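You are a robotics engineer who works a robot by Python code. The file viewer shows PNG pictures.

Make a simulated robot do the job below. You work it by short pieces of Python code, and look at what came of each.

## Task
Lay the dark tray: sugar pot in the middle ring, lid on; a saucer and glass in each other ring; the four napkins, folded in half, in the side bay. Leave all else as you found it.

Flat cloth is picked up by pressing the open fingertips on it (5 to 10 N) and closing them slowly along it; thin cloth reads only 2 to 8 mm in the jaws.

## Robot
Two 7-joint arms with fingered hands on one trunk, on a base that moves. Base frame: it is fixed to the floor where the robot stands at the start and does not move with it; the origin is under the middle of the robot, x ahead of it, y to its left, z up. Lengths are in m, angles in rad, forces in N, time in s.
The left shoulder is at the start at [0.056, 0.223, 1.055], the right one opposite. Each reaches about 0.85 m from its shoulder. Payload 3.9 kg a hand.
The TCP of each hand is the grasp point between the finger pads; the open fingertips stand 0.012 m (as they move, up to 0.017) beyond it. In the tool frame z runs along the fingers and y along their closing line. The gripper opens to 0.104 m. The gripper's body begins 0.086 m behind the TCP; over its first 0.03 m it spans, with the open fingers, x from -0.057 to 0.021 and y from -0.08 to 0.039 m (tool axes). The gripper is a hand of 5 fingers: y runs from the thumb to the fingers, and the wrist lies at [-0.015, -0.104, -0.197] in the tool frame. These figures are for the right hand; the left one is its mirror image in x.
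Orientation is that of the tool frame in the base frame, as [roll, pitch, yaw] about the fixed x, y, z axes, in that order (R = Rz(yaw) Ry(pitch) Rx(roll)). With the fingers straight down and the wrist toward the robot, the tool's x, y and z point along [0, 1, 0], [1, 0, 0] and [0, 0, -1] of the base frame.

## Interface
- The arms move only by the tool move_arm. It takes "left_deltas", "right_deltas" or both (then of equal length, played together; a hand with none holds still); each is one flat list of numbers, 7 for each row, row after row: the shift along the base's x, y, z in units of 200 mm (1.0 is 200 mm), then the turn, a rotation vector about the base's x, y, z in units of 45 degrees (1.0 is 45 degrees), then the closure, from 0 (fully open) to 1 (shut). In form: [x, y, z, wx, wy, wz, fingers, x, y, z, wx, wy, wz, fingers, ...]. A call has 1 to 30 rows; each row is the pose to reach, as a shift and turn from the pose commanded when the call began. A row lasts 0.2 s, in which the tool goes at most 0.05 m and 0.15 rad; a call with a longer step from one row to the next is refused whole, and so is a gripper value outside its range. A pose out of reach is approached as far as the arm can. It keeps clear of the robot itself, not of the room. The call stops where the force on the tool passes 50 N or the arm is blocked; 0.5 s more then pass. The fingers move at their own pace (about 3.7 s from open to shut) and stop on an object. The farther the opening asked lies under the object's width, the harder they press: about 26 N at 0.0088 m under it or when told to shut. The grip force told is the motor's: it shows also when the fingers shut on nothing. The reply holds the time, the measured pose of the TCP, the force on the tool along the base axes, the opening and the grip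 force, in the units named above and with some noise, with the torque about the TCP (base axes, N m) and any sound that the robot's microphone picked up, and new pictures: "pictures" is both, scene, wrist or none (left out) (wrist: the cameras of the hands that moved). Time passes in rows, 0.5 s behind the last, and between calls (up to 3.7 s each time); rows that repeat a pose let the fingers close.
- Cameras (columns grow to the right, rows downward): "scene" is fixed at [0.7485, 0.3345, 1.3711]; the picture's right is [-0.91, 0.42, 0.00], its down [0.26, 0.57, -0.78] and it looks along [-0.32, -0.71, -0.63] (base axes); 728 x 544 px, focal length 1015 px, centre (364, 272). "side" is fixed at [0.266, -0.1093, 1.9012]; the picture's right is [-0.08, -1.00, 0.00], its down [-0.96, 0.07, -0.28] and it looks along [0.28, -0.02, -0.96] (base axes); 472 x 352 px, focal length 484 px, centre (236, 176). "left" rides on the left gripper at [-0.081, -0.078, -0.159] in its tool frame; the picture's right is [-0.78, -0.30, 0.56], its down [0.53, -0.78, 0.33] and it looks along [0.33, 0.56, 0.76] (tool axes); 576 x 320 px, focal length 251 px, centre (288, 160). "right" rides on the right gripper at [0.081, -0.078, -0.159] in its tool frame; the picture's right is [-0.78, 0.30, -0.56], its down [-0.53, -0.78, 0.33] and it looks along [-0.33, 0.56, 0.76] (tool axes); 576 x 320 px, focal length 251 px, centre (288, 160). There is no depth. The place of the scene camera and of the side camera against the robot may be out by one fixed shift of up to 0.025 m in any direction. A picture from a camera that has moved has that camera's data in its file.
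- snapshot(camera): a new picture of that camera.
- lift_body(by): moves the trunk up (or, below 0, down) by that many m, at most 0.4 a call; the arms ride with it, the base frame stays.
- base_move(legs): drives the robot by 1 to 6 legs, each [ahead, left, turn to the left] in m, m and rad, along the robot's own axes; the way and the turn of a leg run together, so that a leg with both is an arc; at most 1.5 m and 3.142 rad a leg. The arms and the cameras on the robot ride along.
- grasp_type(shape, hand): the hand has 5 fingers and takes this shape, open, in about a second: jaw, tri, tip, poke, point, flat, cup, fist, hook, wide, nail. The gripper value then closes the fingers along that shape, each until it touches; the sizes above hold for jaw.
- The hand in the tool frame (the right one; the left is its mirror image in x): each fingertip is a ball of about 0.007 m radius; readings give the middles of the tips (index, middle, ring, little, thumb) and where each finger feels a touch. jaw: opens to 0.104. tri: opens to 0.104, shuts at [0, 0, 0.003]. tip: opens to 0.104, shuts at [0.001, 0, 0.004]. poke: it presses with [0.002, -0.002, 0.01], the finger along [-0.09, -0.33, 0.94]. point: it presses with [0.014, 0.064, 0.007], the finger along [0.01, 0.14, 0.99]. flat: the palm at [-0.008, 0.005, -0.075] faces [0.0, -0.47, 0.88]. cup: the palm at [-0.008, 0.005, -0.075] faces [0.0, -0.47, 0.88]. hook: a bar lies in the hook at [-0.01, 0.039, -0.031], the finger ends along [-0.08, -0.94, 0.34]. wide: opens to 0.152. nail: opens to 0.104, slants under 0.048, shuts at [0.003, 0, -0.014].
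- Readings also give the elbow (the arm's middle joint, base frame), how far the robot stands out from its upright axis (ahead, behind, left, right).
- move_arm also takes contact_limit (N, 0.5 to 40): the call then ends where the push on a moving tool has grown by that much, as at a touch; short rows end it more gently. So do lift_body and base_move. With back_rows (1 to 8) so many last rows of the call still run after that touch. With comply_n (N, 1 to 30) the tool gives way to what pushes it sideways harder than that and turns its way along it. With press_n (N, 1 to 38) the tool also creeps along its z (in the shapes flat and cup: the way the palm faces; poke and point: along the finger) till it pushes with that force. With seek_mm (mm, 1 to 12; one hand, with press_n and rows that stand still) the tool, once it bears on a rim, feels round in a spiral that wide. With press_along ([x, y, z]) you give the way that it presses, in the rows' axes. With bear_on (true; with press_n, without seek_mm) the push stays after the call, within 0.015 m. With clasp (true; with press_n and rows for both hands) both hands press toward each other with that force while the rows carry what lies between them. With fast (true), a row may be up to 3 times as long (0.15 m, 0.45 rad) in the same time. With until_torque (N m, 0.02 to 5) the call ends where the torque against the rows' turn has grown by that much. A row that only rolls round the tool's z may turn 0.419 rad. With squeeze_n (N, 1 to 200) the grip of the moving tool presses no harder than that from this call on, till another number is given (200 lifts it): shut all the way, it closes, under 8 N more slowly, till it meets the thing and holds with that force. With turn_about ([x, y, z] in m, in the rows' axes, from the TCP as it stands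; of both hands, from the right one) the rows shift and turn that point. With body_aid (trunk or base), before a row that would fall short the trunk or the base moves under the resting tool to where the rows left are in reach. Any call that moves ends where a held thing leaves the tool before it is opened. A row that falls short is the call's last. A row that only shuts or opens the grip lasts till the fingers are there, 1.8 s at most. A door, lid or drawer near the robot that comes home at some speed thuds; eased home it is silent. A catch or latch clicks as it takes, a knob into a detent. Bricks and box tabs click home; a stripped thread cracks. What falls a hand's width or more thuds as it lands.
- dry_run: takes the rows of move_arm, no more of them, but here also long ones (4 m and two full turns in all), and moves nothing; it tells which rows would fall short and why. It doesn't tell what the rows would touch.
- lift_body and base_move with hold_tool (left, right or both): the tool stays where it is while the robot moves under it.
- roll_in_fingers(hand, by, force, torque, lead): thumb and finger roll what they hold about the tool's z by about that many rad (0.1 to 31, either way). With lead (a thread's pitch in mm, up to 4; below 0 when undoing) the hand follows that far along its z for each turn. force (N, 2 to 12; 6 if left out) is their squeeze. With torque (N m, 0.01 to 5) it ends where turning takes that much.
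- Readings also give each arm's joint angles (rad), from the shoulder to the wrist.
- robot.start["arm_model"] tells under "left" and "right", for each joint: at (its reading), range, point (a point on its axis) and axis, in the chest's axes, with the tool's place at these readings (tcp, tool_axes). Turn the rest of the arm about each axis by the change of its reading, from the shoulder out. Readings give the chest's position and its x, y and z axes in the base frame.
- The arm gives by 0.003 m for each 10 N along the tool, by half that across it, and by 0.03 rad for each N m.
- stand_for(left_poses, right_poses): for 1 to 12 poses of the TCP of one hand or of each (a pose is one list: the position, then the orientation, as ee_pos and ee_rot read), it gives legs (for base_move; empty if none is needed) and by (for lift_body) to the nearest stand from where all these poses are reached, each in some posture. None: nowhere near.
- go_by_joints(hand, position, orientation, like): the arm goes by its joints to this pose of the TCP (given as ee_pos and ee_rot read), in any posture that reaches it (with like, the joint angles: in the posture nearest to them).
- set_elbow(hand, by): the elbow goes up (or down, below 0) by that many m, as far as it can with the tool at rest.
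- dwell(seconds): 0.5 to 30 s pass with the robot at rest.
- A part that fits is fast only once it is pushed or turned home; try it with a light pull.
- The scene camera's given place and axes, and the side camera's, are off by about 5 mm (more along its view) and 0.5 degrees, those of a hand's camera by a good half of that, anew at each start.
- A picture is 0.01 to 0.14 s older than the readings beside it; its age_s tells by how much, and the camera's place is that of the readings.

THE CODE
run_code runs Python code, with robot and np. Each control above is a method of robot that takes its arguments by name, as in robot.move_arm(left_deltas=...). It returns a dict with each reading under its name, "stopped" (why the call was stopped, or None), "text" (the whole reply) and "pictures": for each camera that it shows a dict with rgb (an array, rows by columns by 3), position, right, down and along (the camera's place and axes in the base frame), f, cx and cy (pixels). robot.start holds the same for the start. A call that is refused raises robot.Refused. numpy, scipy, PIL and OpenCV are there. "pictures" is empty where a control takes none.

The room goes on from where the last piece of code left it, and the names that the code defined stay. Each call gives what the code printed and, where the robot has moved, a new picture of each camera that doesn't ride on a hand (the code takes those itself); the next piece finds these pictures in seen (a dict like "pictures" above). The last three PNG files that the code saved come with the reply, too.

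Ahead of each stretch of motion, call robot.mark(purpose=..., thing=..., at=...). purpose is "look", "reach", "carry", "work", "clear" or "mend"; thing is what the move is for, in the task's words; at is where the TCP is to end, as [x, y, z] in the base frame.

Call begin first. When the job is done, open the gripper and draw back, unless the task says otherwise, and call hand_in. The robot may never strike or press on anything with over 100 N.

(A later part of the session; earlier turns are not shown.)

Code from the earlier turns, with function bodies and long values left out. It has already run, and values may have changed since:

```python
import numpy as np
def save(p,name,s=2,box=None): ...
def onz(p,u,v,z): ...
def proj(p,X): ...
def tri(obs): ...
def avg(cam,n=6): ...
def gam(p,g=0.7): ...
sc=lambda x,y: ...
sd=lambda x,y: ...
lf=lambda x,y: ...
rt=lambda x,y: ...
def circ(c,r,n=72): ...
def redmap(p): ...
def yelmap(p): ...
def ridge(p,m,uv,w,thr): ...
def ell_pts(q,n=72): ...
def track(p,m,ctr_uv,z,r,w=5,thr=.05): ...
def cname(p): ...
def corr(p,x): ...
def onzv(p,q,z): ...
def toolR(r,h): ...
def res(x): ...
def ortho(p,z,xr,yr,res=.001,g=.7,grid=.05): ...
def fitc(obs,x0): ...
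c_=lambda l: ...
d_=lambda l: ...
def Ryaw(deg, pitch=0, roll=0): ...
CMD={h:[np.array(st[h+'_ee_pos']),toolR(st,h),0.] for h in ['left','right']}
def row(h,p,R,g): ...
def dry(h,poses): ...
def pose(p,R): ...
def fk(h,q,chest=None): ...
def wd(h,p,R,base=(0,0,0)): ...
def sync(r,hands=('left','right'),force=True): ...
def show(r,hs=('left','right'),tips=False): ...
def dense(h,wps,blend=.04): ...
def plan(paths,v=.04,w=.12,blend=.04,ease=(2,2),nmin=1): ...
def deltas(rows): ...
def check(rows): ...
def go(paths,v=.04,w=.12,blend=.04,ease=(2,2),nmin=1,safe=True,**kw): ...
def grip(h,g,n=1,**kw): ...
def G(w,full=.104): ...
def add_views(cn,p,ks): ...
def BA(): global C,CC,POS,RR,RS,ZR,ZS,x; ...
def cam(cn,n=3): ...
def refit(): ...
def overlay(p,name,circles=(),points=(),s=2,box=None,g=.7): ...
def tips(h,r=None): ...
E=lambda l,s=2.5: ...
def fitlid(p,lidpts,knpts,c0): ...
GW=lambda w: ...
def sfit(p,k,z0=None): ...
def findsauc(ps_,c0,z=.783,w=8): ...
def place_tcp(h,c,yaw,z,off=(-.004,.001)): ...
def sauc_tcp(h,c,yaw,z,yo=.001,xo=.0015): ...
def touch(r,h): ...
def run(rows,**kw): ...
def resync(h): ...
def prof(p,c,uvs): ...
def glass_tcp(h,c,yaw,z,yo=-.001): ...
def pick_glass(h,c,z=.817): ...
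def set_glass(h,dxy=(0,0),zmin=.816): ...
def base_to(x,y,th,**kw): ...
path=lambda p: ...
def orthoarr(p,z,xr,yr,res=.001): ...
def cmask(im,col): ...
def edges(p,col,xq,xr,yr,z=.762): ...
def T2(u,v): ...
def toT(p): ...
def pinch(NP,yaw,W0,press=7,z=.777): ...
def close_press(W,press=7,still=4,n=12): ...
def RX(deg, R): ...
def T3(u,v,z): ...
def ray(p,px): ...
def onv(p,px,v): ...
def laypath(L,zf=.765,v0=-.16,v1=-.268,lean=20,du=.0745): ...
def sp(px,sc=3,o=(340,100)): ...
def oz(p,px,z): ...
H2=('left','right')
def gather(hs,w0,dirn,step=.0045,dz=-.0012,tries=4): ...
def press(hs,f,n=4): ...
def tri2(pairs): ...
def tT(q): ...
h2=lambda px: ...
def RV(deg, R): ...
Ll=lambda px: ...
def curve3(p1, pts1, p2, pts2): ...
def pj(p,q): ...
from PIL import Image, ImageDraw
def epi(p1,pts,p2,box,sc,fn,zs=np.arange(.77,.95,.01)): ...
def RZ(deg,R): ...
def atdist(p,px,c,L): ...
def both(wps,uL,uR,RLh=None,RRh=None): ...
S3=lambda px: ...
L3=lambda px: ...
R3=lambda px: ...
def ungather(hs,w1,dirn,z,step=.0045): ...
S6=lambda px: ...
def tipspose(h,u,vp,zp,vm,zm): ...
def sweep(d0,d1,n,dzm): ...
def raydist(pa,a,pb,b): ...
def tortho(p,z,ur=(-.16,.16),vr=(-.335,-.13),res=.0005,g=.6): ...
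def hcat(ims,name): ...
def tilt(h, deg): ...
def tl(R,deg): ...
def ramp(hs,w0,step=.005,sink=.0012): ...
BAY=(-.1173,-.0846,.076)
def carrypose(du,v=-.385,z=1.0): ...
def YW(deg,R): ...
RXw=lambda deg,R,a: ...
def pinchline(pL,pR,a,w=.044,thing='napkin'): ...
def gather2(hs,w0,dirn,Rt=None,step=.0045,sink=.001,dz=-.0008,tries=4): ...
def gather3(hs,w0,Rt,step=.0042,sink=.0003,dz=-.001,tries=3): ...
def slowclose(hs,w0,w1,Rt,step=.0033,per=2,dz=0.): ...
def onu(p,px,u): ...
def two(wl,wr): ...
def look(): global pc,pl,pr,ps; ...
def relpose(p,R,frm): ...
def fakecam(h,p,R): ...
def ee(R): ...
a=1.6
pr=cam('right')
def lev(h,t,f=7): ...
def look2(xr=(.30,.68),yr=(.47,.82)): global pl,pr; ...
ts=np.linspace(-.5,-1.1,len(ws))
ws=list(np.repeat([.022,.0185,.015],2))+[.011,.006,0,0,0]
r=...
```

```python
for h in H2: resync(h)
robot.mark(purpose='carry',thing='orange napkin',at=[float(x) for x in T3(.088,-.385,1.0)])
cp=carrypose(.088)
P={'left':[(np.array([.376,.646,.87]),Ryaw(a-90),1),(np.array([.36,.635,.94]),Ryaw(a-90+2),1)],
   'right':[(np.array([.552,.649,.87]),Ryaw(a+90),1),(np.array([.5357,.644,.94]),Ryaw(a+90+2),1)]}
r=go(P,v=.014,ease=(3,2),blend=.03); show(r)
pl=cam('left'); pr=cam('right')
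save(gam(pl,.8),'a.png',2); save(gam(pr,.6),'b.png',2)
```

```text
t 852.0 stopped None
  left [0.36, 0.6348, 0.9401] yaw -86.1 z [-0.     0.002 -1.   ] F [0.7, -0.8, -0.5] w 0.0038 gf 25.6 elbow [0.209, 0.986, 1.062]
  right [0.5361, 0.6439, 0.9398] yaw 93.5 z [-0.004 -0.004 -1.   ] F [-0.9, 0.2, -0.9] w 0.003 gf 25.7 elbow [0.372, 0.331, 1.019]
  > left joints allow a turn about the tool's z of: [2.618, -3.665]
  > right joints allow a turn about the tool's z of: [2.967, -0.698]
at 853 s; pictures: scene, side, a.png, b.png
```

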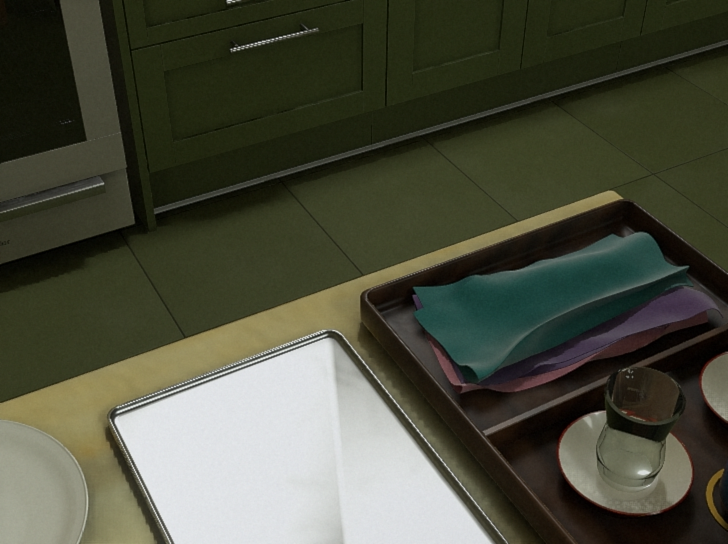

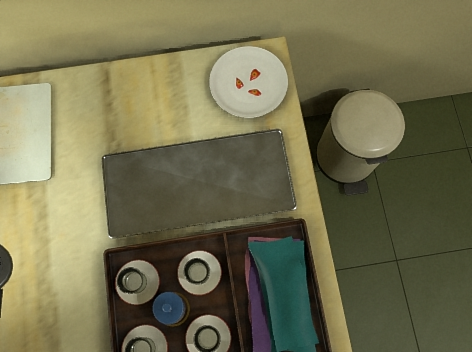

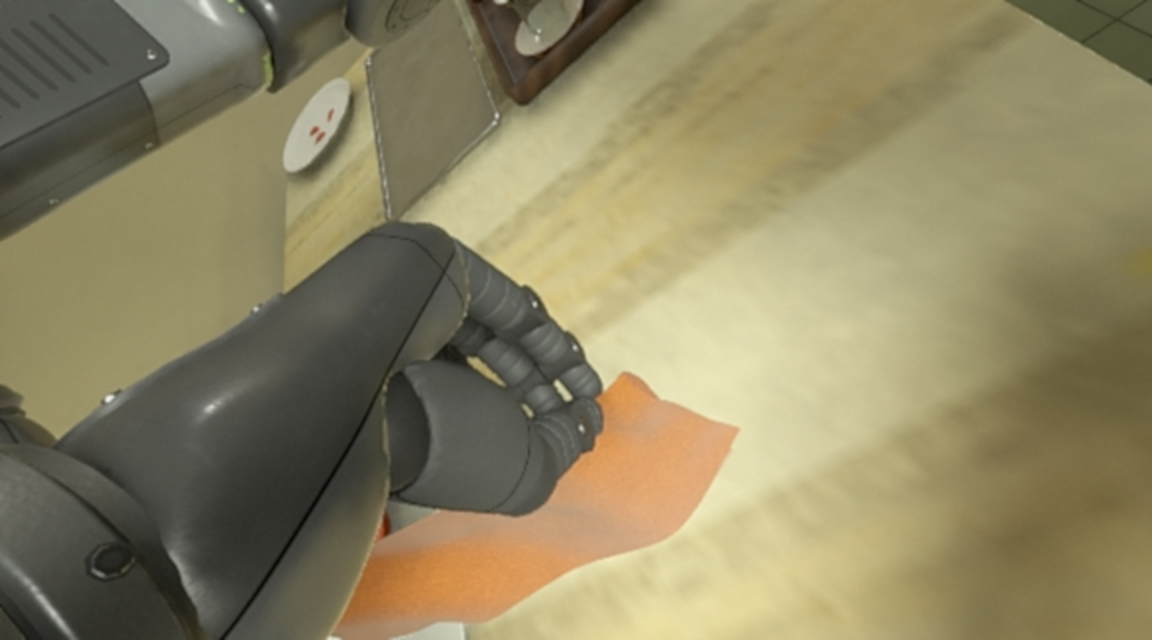

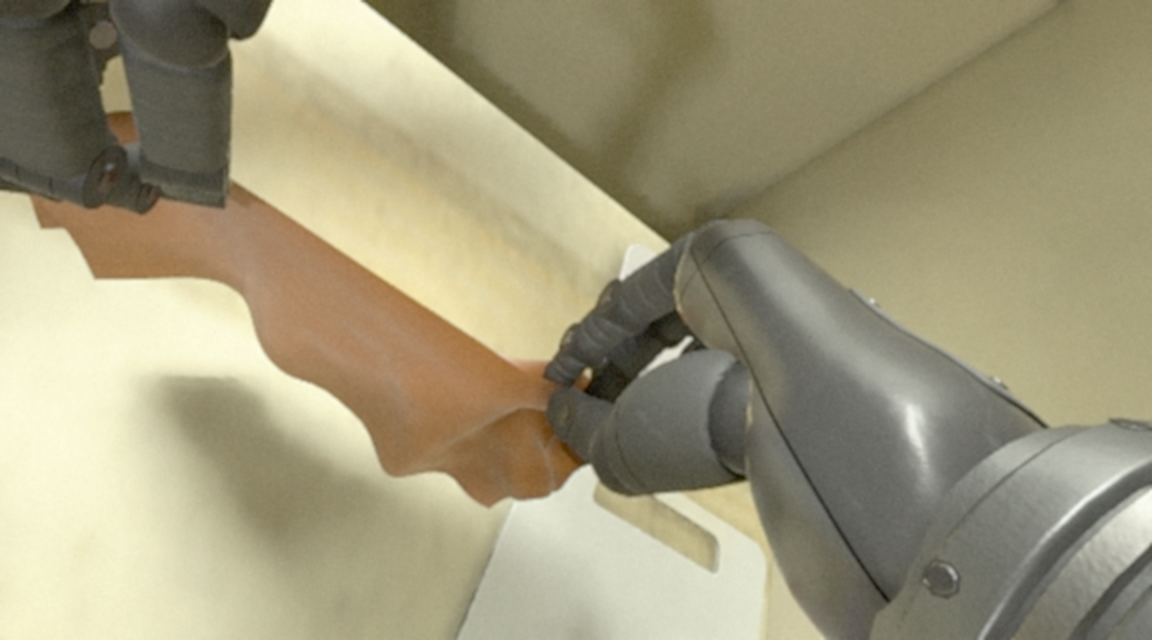

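```python
for h in H2: resync(h)
cp=carrypose(.0875)
P={h:[(np.r_[CMD[h][0][:2]*.75+cp[h][0][:2]*.25,1.0],cp[h][1],1),cp[h]] for h in H2}
r=go(P,v=.03,ease=(4,4),blend=.06); show(r)
if not r['stopped']:
    r=base_to(*BAY); show(r)
print([tT(r[h+'_ee_pos']).round(4) for h in H2])
ps=cam('side'); pc=cam('scene'); pl=cam('left'); pr=cam('right')
save(gam(pc,.6),'a.png',3.5,(330,0,620,190)); save(gam(ps,.7),'b.png',3,(230,170,472,352))
hcat([Image.fromarray(gam(pl,.7)['rgb'].astype('uint8')).resize((864,480)),Image.fromarray(gam(pr,.7)['rgb'].astype('uint8')).resize((864,480))],'c.png')
```

```text
t 856.9 stopped None
  left [0.328, 0.3022, 0.9997] yaw -79.0 z [-0.  0. -1.] F [0.4, -0.7, -0.9] w 0.0038 gf 26.6 elbow [0.259, 0.707, 1.177]
  right [0.4992, 0.3377, 1.0] yaw 101.5 z [ 0.003 -0.001 -1.   ] F [-0.4, 0.1, -0.9] w 0.003 gf 25.9 elbow [0.303, 0.13, 1.034]
  > left joints allow a turn about the tool's z of: [0.349, -0.175]
  > right joints allow a turn about the tool's z of: [4.189, -1.222]
base [-0.1178, -0.0942, 0.09] None
t 861.6 stopped None
  left [0.2335, -0.3771, 0.9992] yaw -85.0 z [-0.  0. -1.] F [0.4, -1.1, -0.5] w 0.0038 gf 26.3 elbow [0.208, 0.033, 1.177]
  right [0.408, -0.3606, 0.9996] yaw 95.4 z [ 0.003 -0.001 -1.   ] F [-0.6, -0.1, -1.0] w 0.003 gf 25.9 elbow [0.191, -0.546, 1.034]
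[array([-0.0832, -0.3945,  0.9992]), array([ 0.092 , -0.3919,  0.9996])]
at 863 s; pictures: scene, side, a.png, b.png, c.png
```

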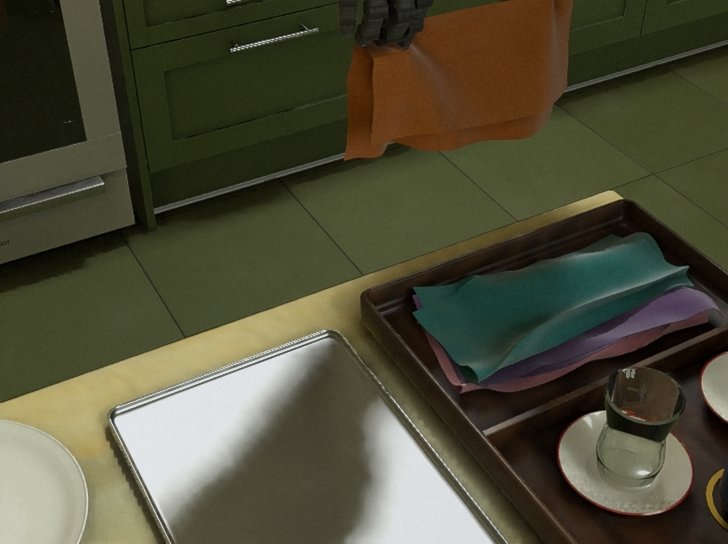

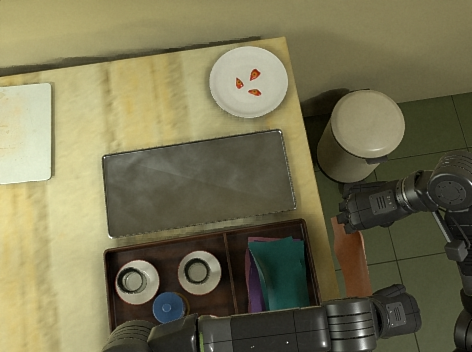

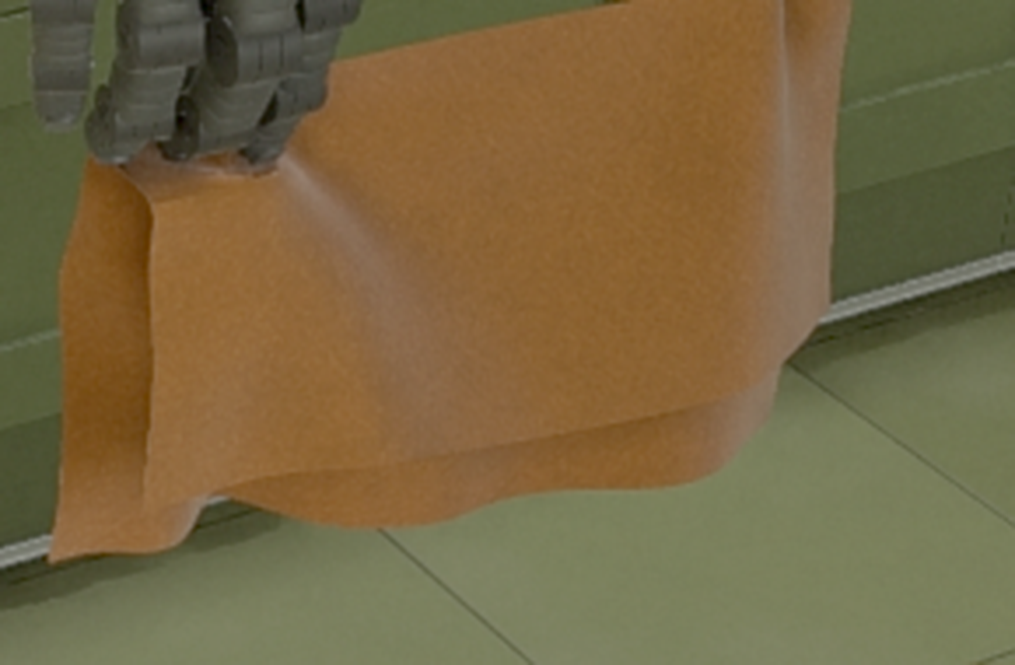

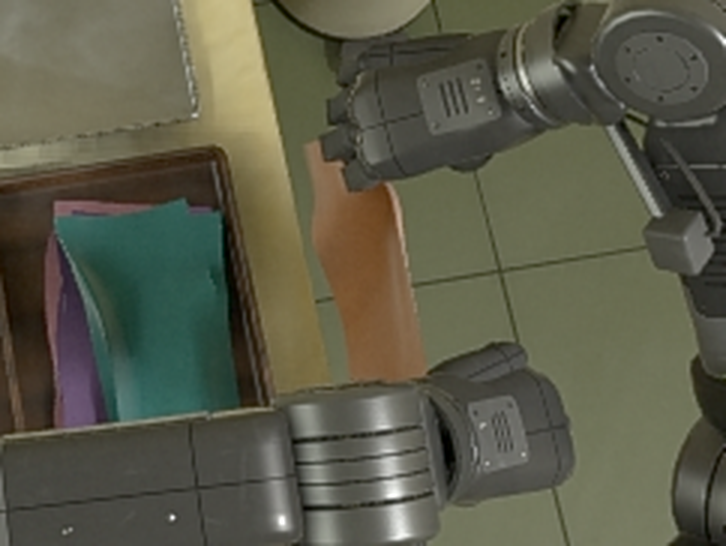

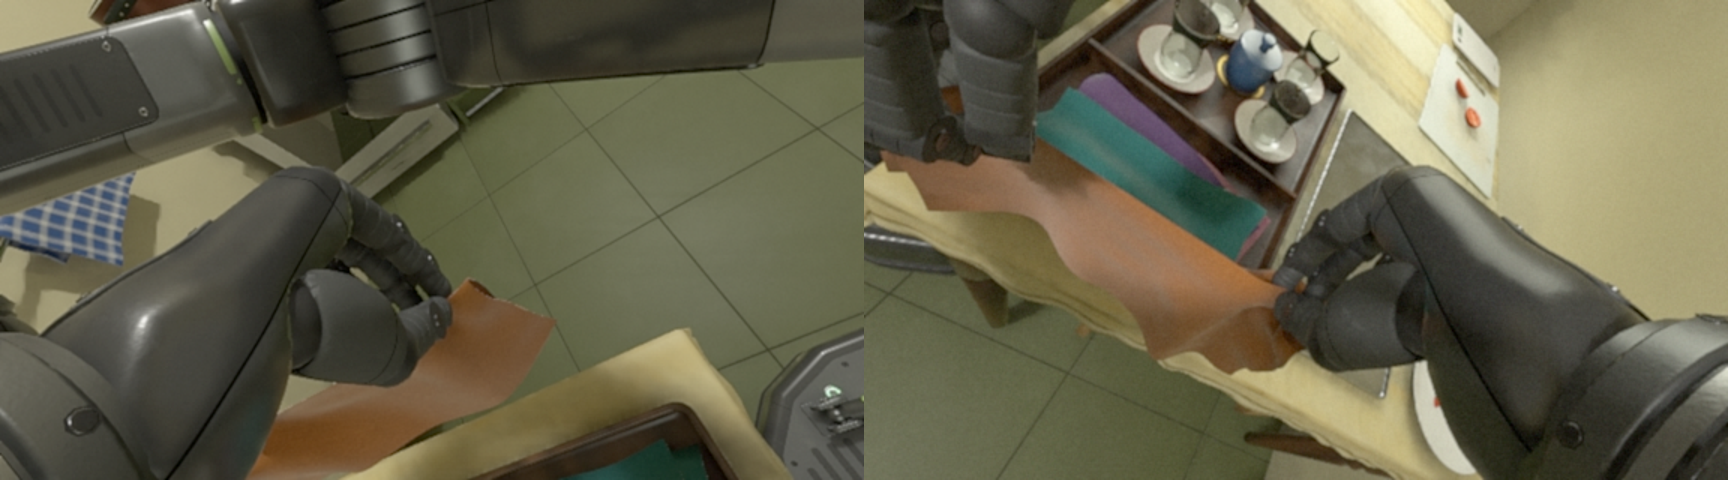

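```python
def T(pairs): 
    q,e=tri2(pairs); return tT(q).round(3),e
S=lambda px:(330+px[0]/3.5,px[1]/3.5)
print('far +v',T([(pc,S((147,505))),(ps,(230+305/3,170+143/3))]))
print('far -v',T([(pc,S((50,560))),(pr,((1232-864)/1.5,373/1.5))]))
print('near +v',T([(pl,(555/1.5,322/1.5)),(pr,((883-864)/1.5,172/1.5))]),T([(pl,(555/1.5,322/1.5)),(pc,S((830,315)))]))
print('near -v',T([(pl,(553/1.5,332/1.5)),(pr,((930-864)/1.5,210/1.5))]))
for v in (-.41,-.39,-.37): print(v,onv(pc,S((500,445)),v),onv(pc,S((500,497)),v),onv(pc,S((380,527)),v),onv(pc,S((155,205)),v))
save(gam(pr,.6),'a.png',3.5,(0,70,320,280)); save(gam(pl,.6),'b.png',5,(240,160,400,300)); save(gam(pc,.5),'c.png',7,(490,0,600,150))
```

```text
far +v (array([ 0.125, -0.361,  0.916]), array([0.0011, 0.0011]))
far -v (array([ 0.126, -0.405,  0.876]), array([0.0013, 0.0013]))
near +v (array([-0.114, -0.397,  0.889]), array([0.0025, 0.0025])) (array([-0.112, -0.395,  0.889]), array([0.0003, 0.0003]))
near -v (array([-0.1  , -0.398,  0.855]), array([0.001, 0.001]))
-0.41 [-0.0142 -0.41    0.8675] [-0.0156 -0.41    0.8506] [ 0.0234 -0.41    0.8526] [ 0.0944 -0.41    0.9653]
-0.39 [ 4.00e-04 -3.90e-01  8.82e-01] [-0.001  -0.39    0.8657] [ 0.0368 -0.39    0.8676] [ 0.1058 -0.39    0.977 ]
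-0.37 [ 0.0149 -0.37    0.8966] [ 0.0136 -0.37    0.8807] [ 0.0503 -0.37    0.8826] [ 0.1171 -0.37    0.9887]
at 863 s; pictures: a.png, b.png, c.png
```

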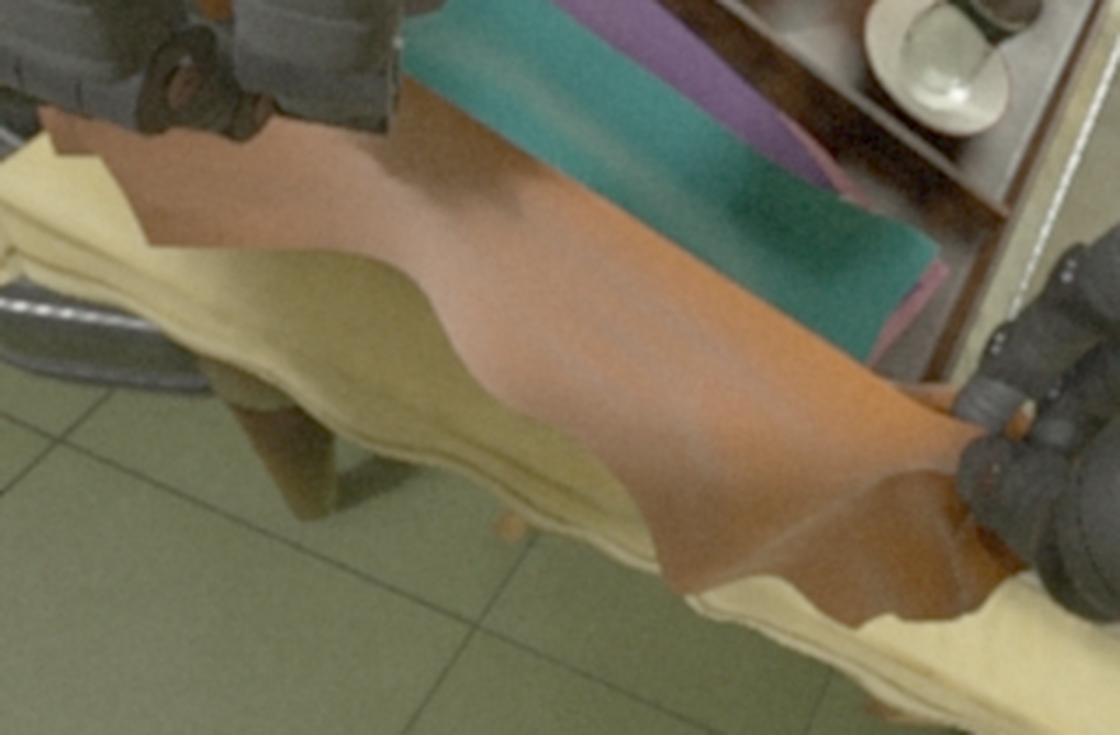

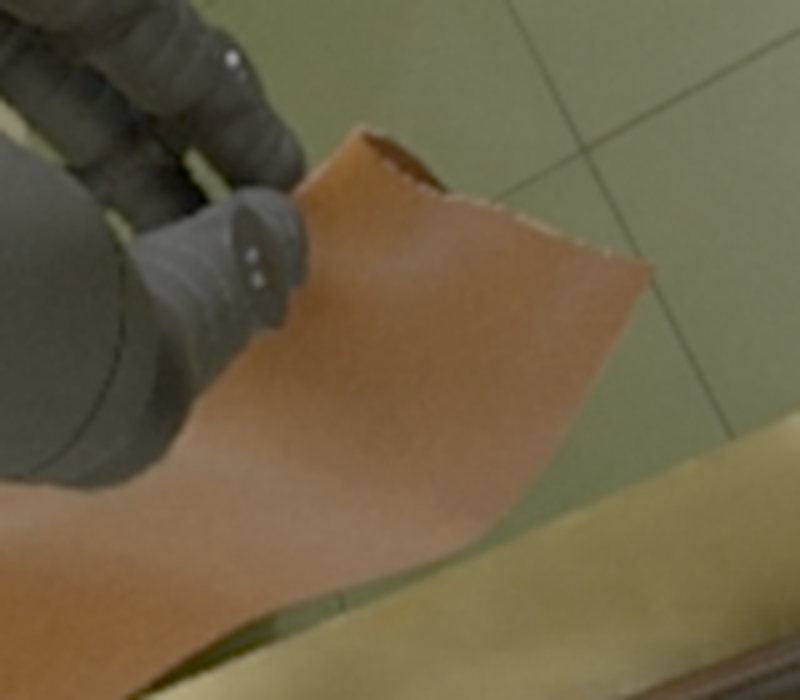

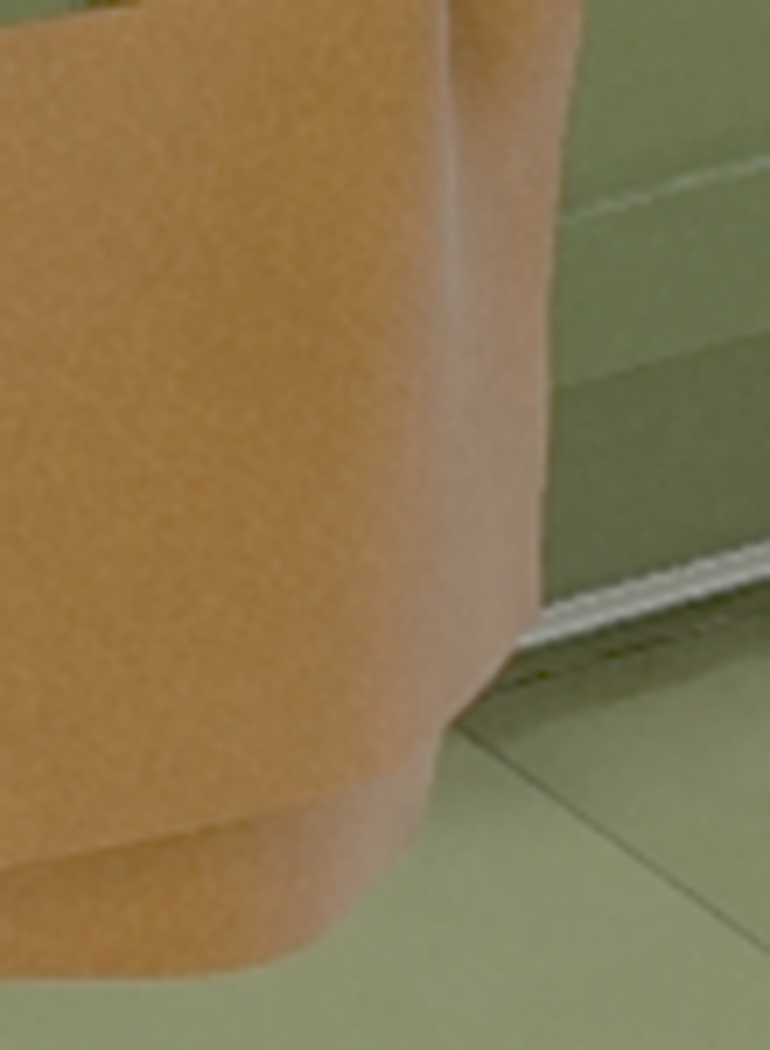

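```python
for h in H2: resync(h)
uL,uR=-.0915,.0835
robot.mark(purpose='carry',thing='orange napkin',at=[float(x) for x in T3(uR,-.185,.815)])
P=two([(-.408,.95,0),(-.405,.848,-2),(-.33,.843,-5),(-.262,.848,-8)],[(-.408,.95,0),(-.405,.845,-2),(-.33,.840,-5),(-.262,.846,-8)])
r=go(P,v=.016,blend=.025,ease=(3,3)); show(r)
look()
```

```text
t 868.2 stopped None
  left [0.2142, -0.2452, 0.8477] yaw -85.4 z [ 0.006 -0.139 -0.99 ] F [0.3, -0.9, -1.1] w 0.0038 gf 26.0 elbow [0.24, 0.19, 1.044]
  right [0.389, -0.2314, 0.8459] yaw 94.7 z [ 0.009 -0.137 -0.991] F [-0.6, 0.0, -0.9] w 0.003 gf 26.1 elbow [0.205, -0.511, 0.965]
  > left joints allow a turn about the tool's z of: [2.269, -2.269]
  > right joints allow a turn about the tool's z of: [3.665, -2.443]
at 868 s; pictures: scene, side, a.png, b.png, c.png
```

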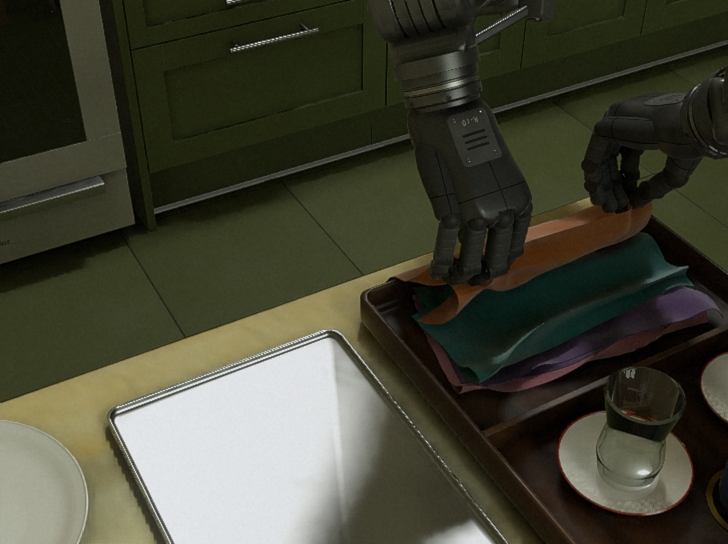

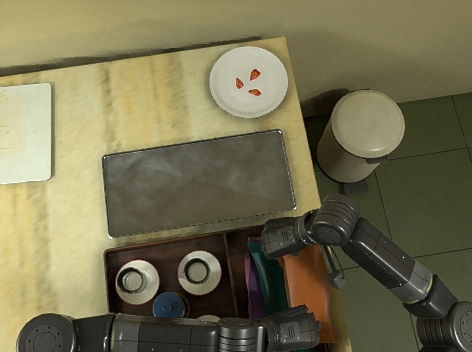

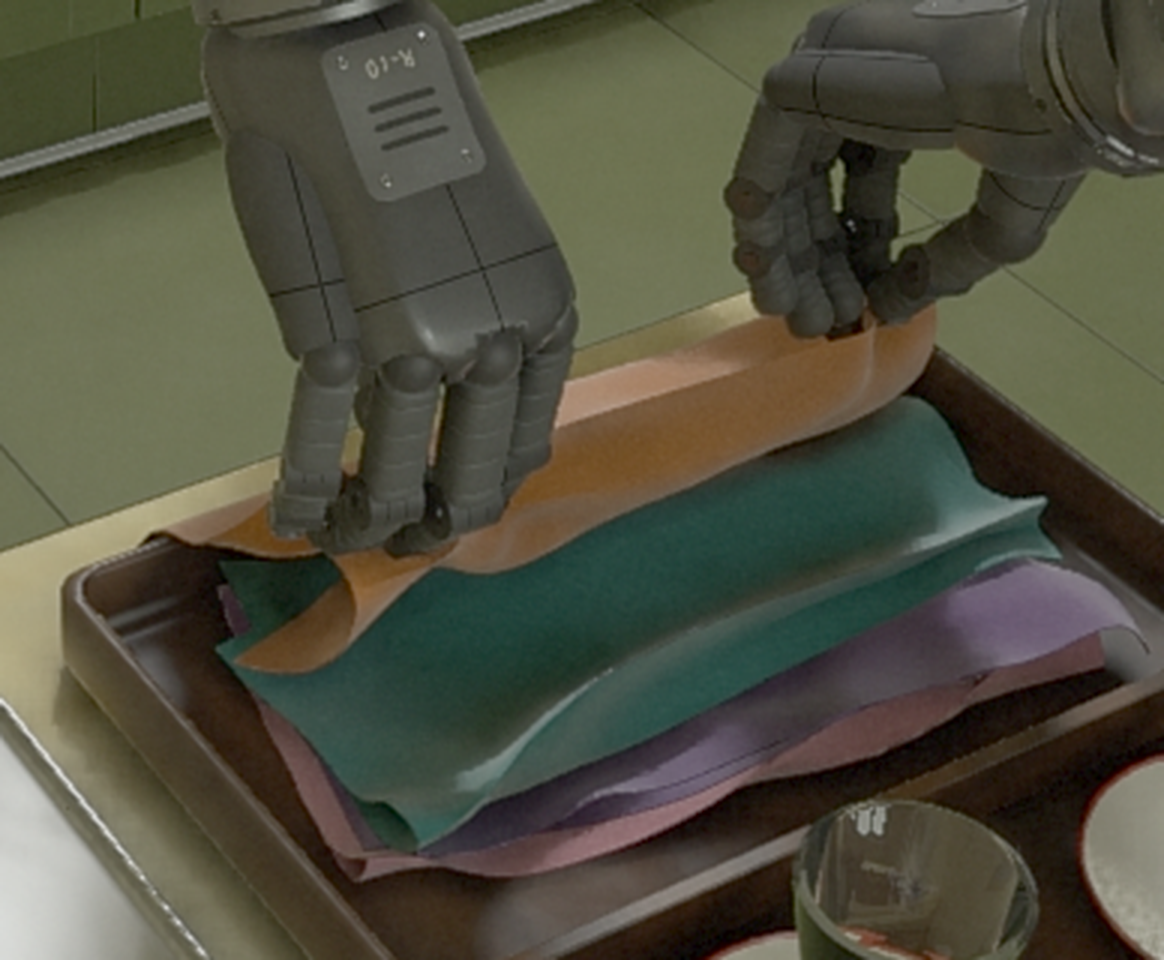

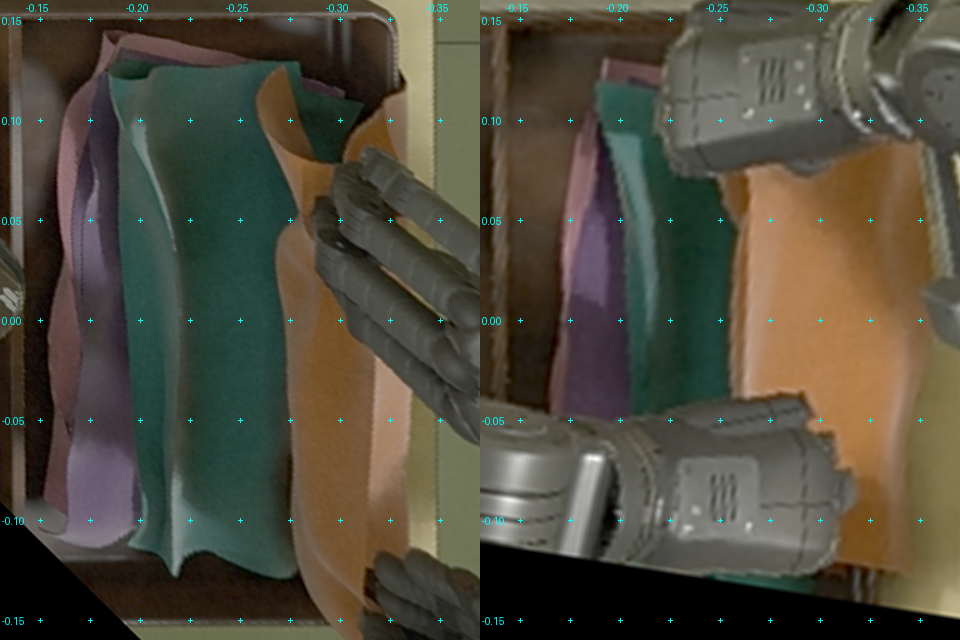

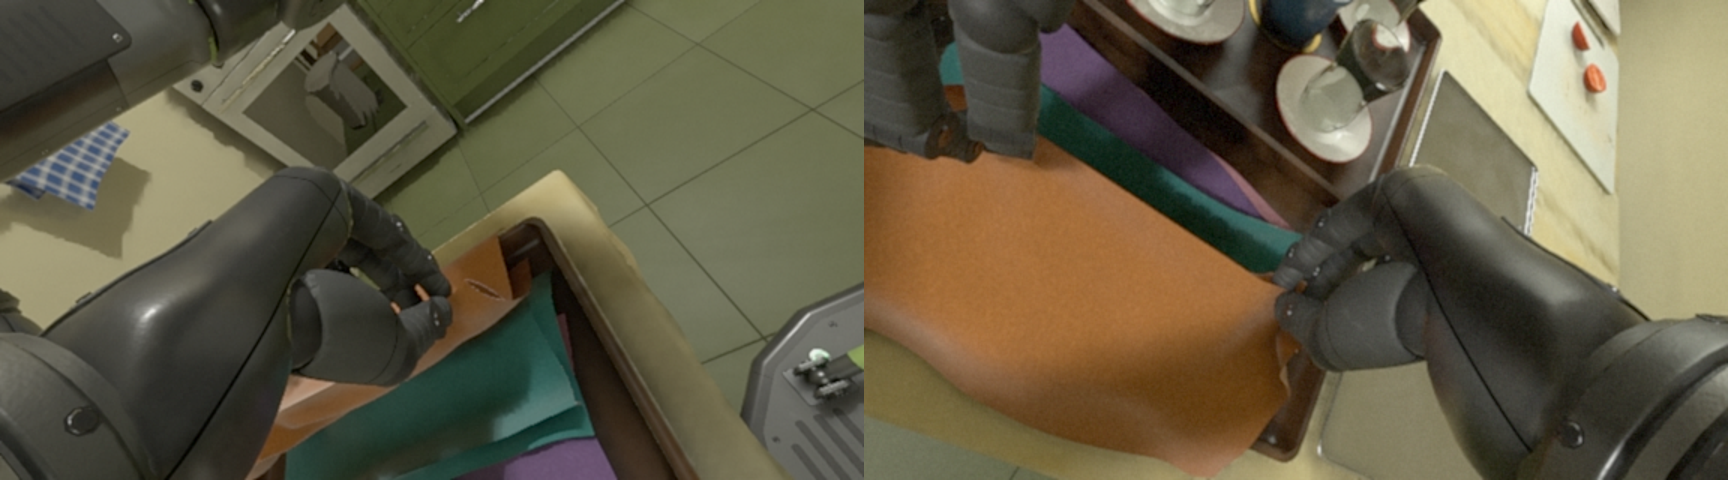

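```python
P=two([(-.222,.842,-10),(-.186,.818,-12)],[(-.222,.838,-10),(-.188,.813,-12)])
r=go(P,v=.01,blend=.02,ease=(2,3)); show(r)
look()
```

```text
t 871.8 stopped stopped in row 11 (left hand): the held thing left the tool; the commanded pose is now the measured one
  left [0.2092, -0.1697, 0.8186] yaw -85.4 z [ 0.017 -0.209 -0.978] F [-0.2, -0.9, -0.7] w 0.0 gf 0.0 elbow [0.209, 0.277, 1.017]
  right [0.3834, -0.1583, 0.8132] yaw 94.7 z [ 0.015 -0.209 -0.978] F [-0.3, 0.1, -1.2] w 0.003 gf 26.1 elbow [0.235, -0.459, 0.953]
  > left joints allow a turn about the tool's z of: [3.316, -2.443]
  > right joints allow a turn about the tool's z of: [3.316, -2.443]
  > stopped in row 11 (left hand): the held thing left the tool; the commanded pose is now the measured one
at 872 s; pictures: scene, side, a.png, b.png, c.png
```

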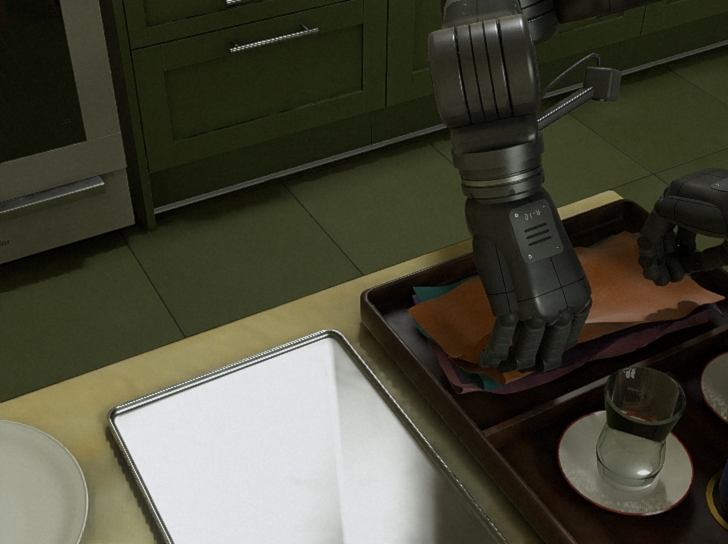

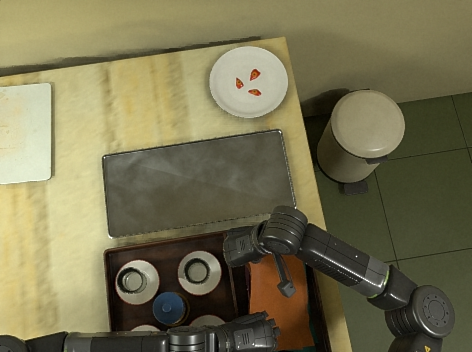

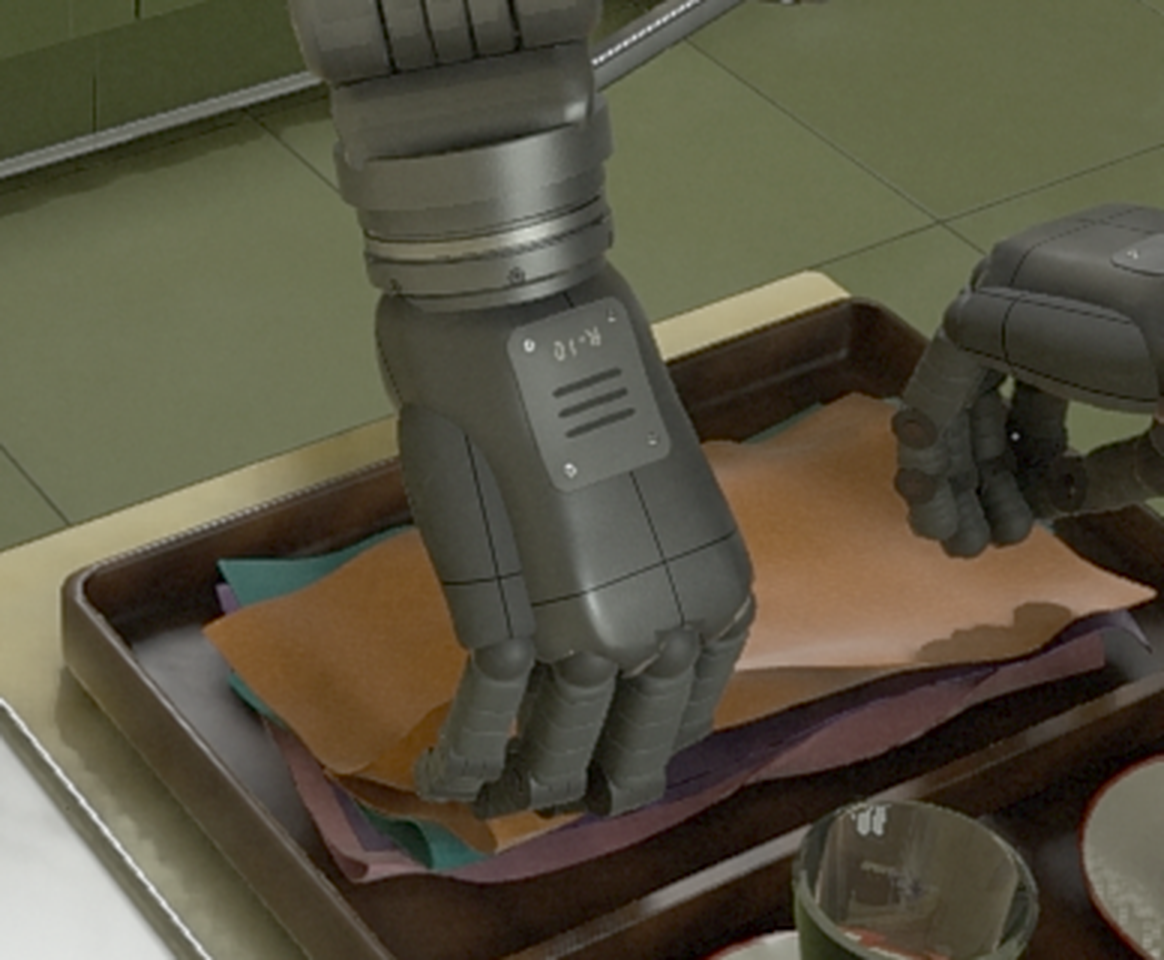

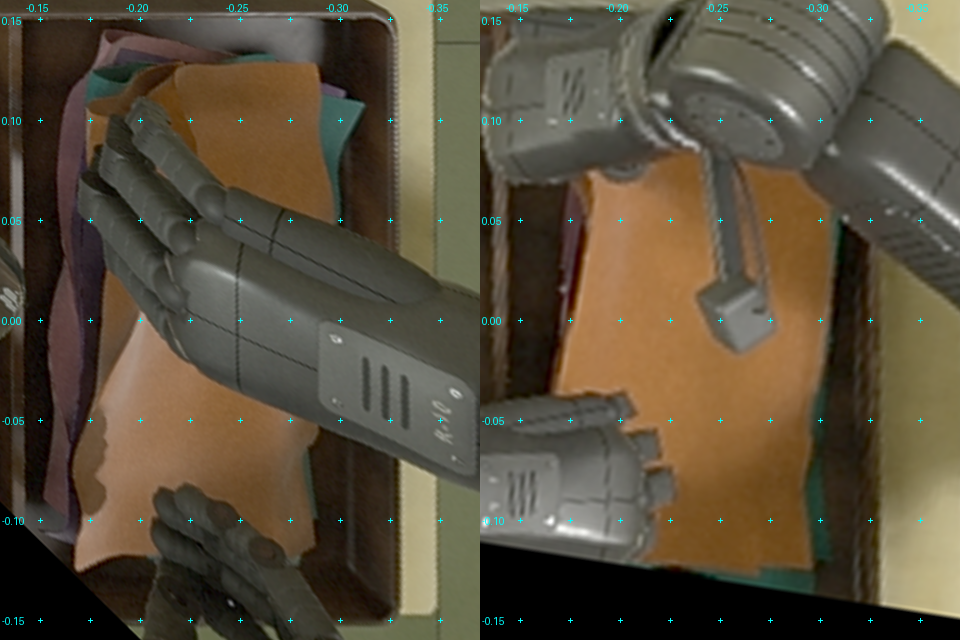

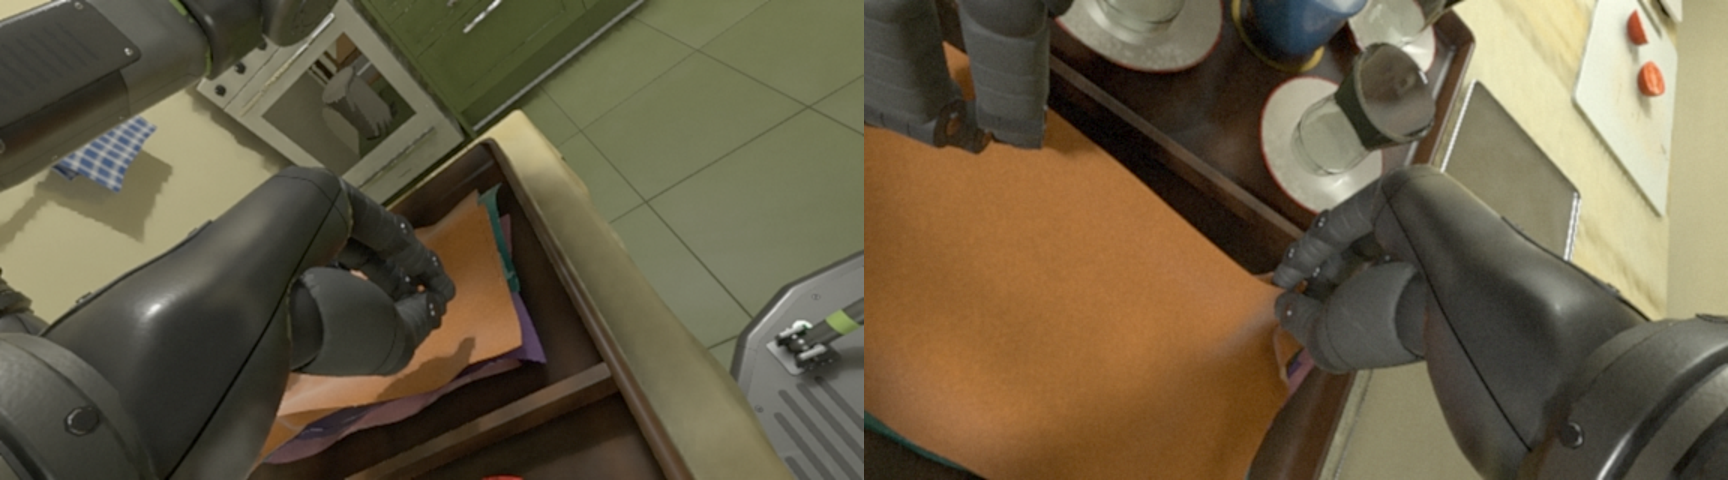

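```python
for h in H2: resync(h)
robot.mark(purpose='clear',thing='orange napkin',at=[float(x) for x in T3(uR,-.20,.90)])
rows={'right':[(CMD['right'][0]+[0,.0004*(i+1),-.0002*(i+1)],CMD['right'][1],G(.005+.005*i)) for i in range(5)],
      'left':[(CMD['left'][0]+[0,-.001*(i+1),.004*(i+1)],CMD['left'][1],G(.002*(i+1))) for i in range(5)]}
r=run(rows); show(r)
P=two([(-.195,.87,-5,G(.02)),(-.19,.93,0,G(.03))],[(-.183,.83,-8,G(.028)),(-.186,.86,-3,G(.03)),(-.18,.93,0,G(.03))])
r=go(P,v=.014,blend=.015,ease=(2,2)); show(r)
look()
```

```text
t 873.3 stopped None
  left [0.2095, -0.1747, 0.8385] yaw -85.5 z [ 0.017 -0.209 -0.978] F [-0.2, -0.6, -0.9] w 0.011 gf 0.1 elbow [0.212, 0.272, 1.029]
  right [0.3837, -0.1569, 0.8127] yaw 94.7 z [ 0.015 -0.209 -0.978] F [-0.4, -0.1, -1.0] w 0.0224 gf 0.0 elbow [0.236, -0.458, 0.953]
  > left joints allow a turn about the tool's z of: [3.316, -2.443]
  > right joints allow a turn about the tool's z of: [1.92, -2.443]
t 875.9 stopped None
  left [0.2094, -0.174, 0.9301] yaw -85.4 z [ 0.002 -0.005 -1.   ] F [-0.1, -0.8, -0.8] w 0.0312 gf 0.0 elbow [0.222, 0.236, 1.117]
  right [0.3831, -0.15, 0.93] yaw 94.7 z [ 0.004 -0.005 -1.   ] F [0.1, 0.4, -1.3] w 0.0285 gf 0.0 elbow [0.242, -0.464, 0.986]
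  > left joints allow a turn about the tool's z of: [2.793, -2.618]
  > right joints allow a turn about the tool's z of: [1.92, -2.269]
at 876 s; pictures: scene, side, a.png, b.png, c.png
```

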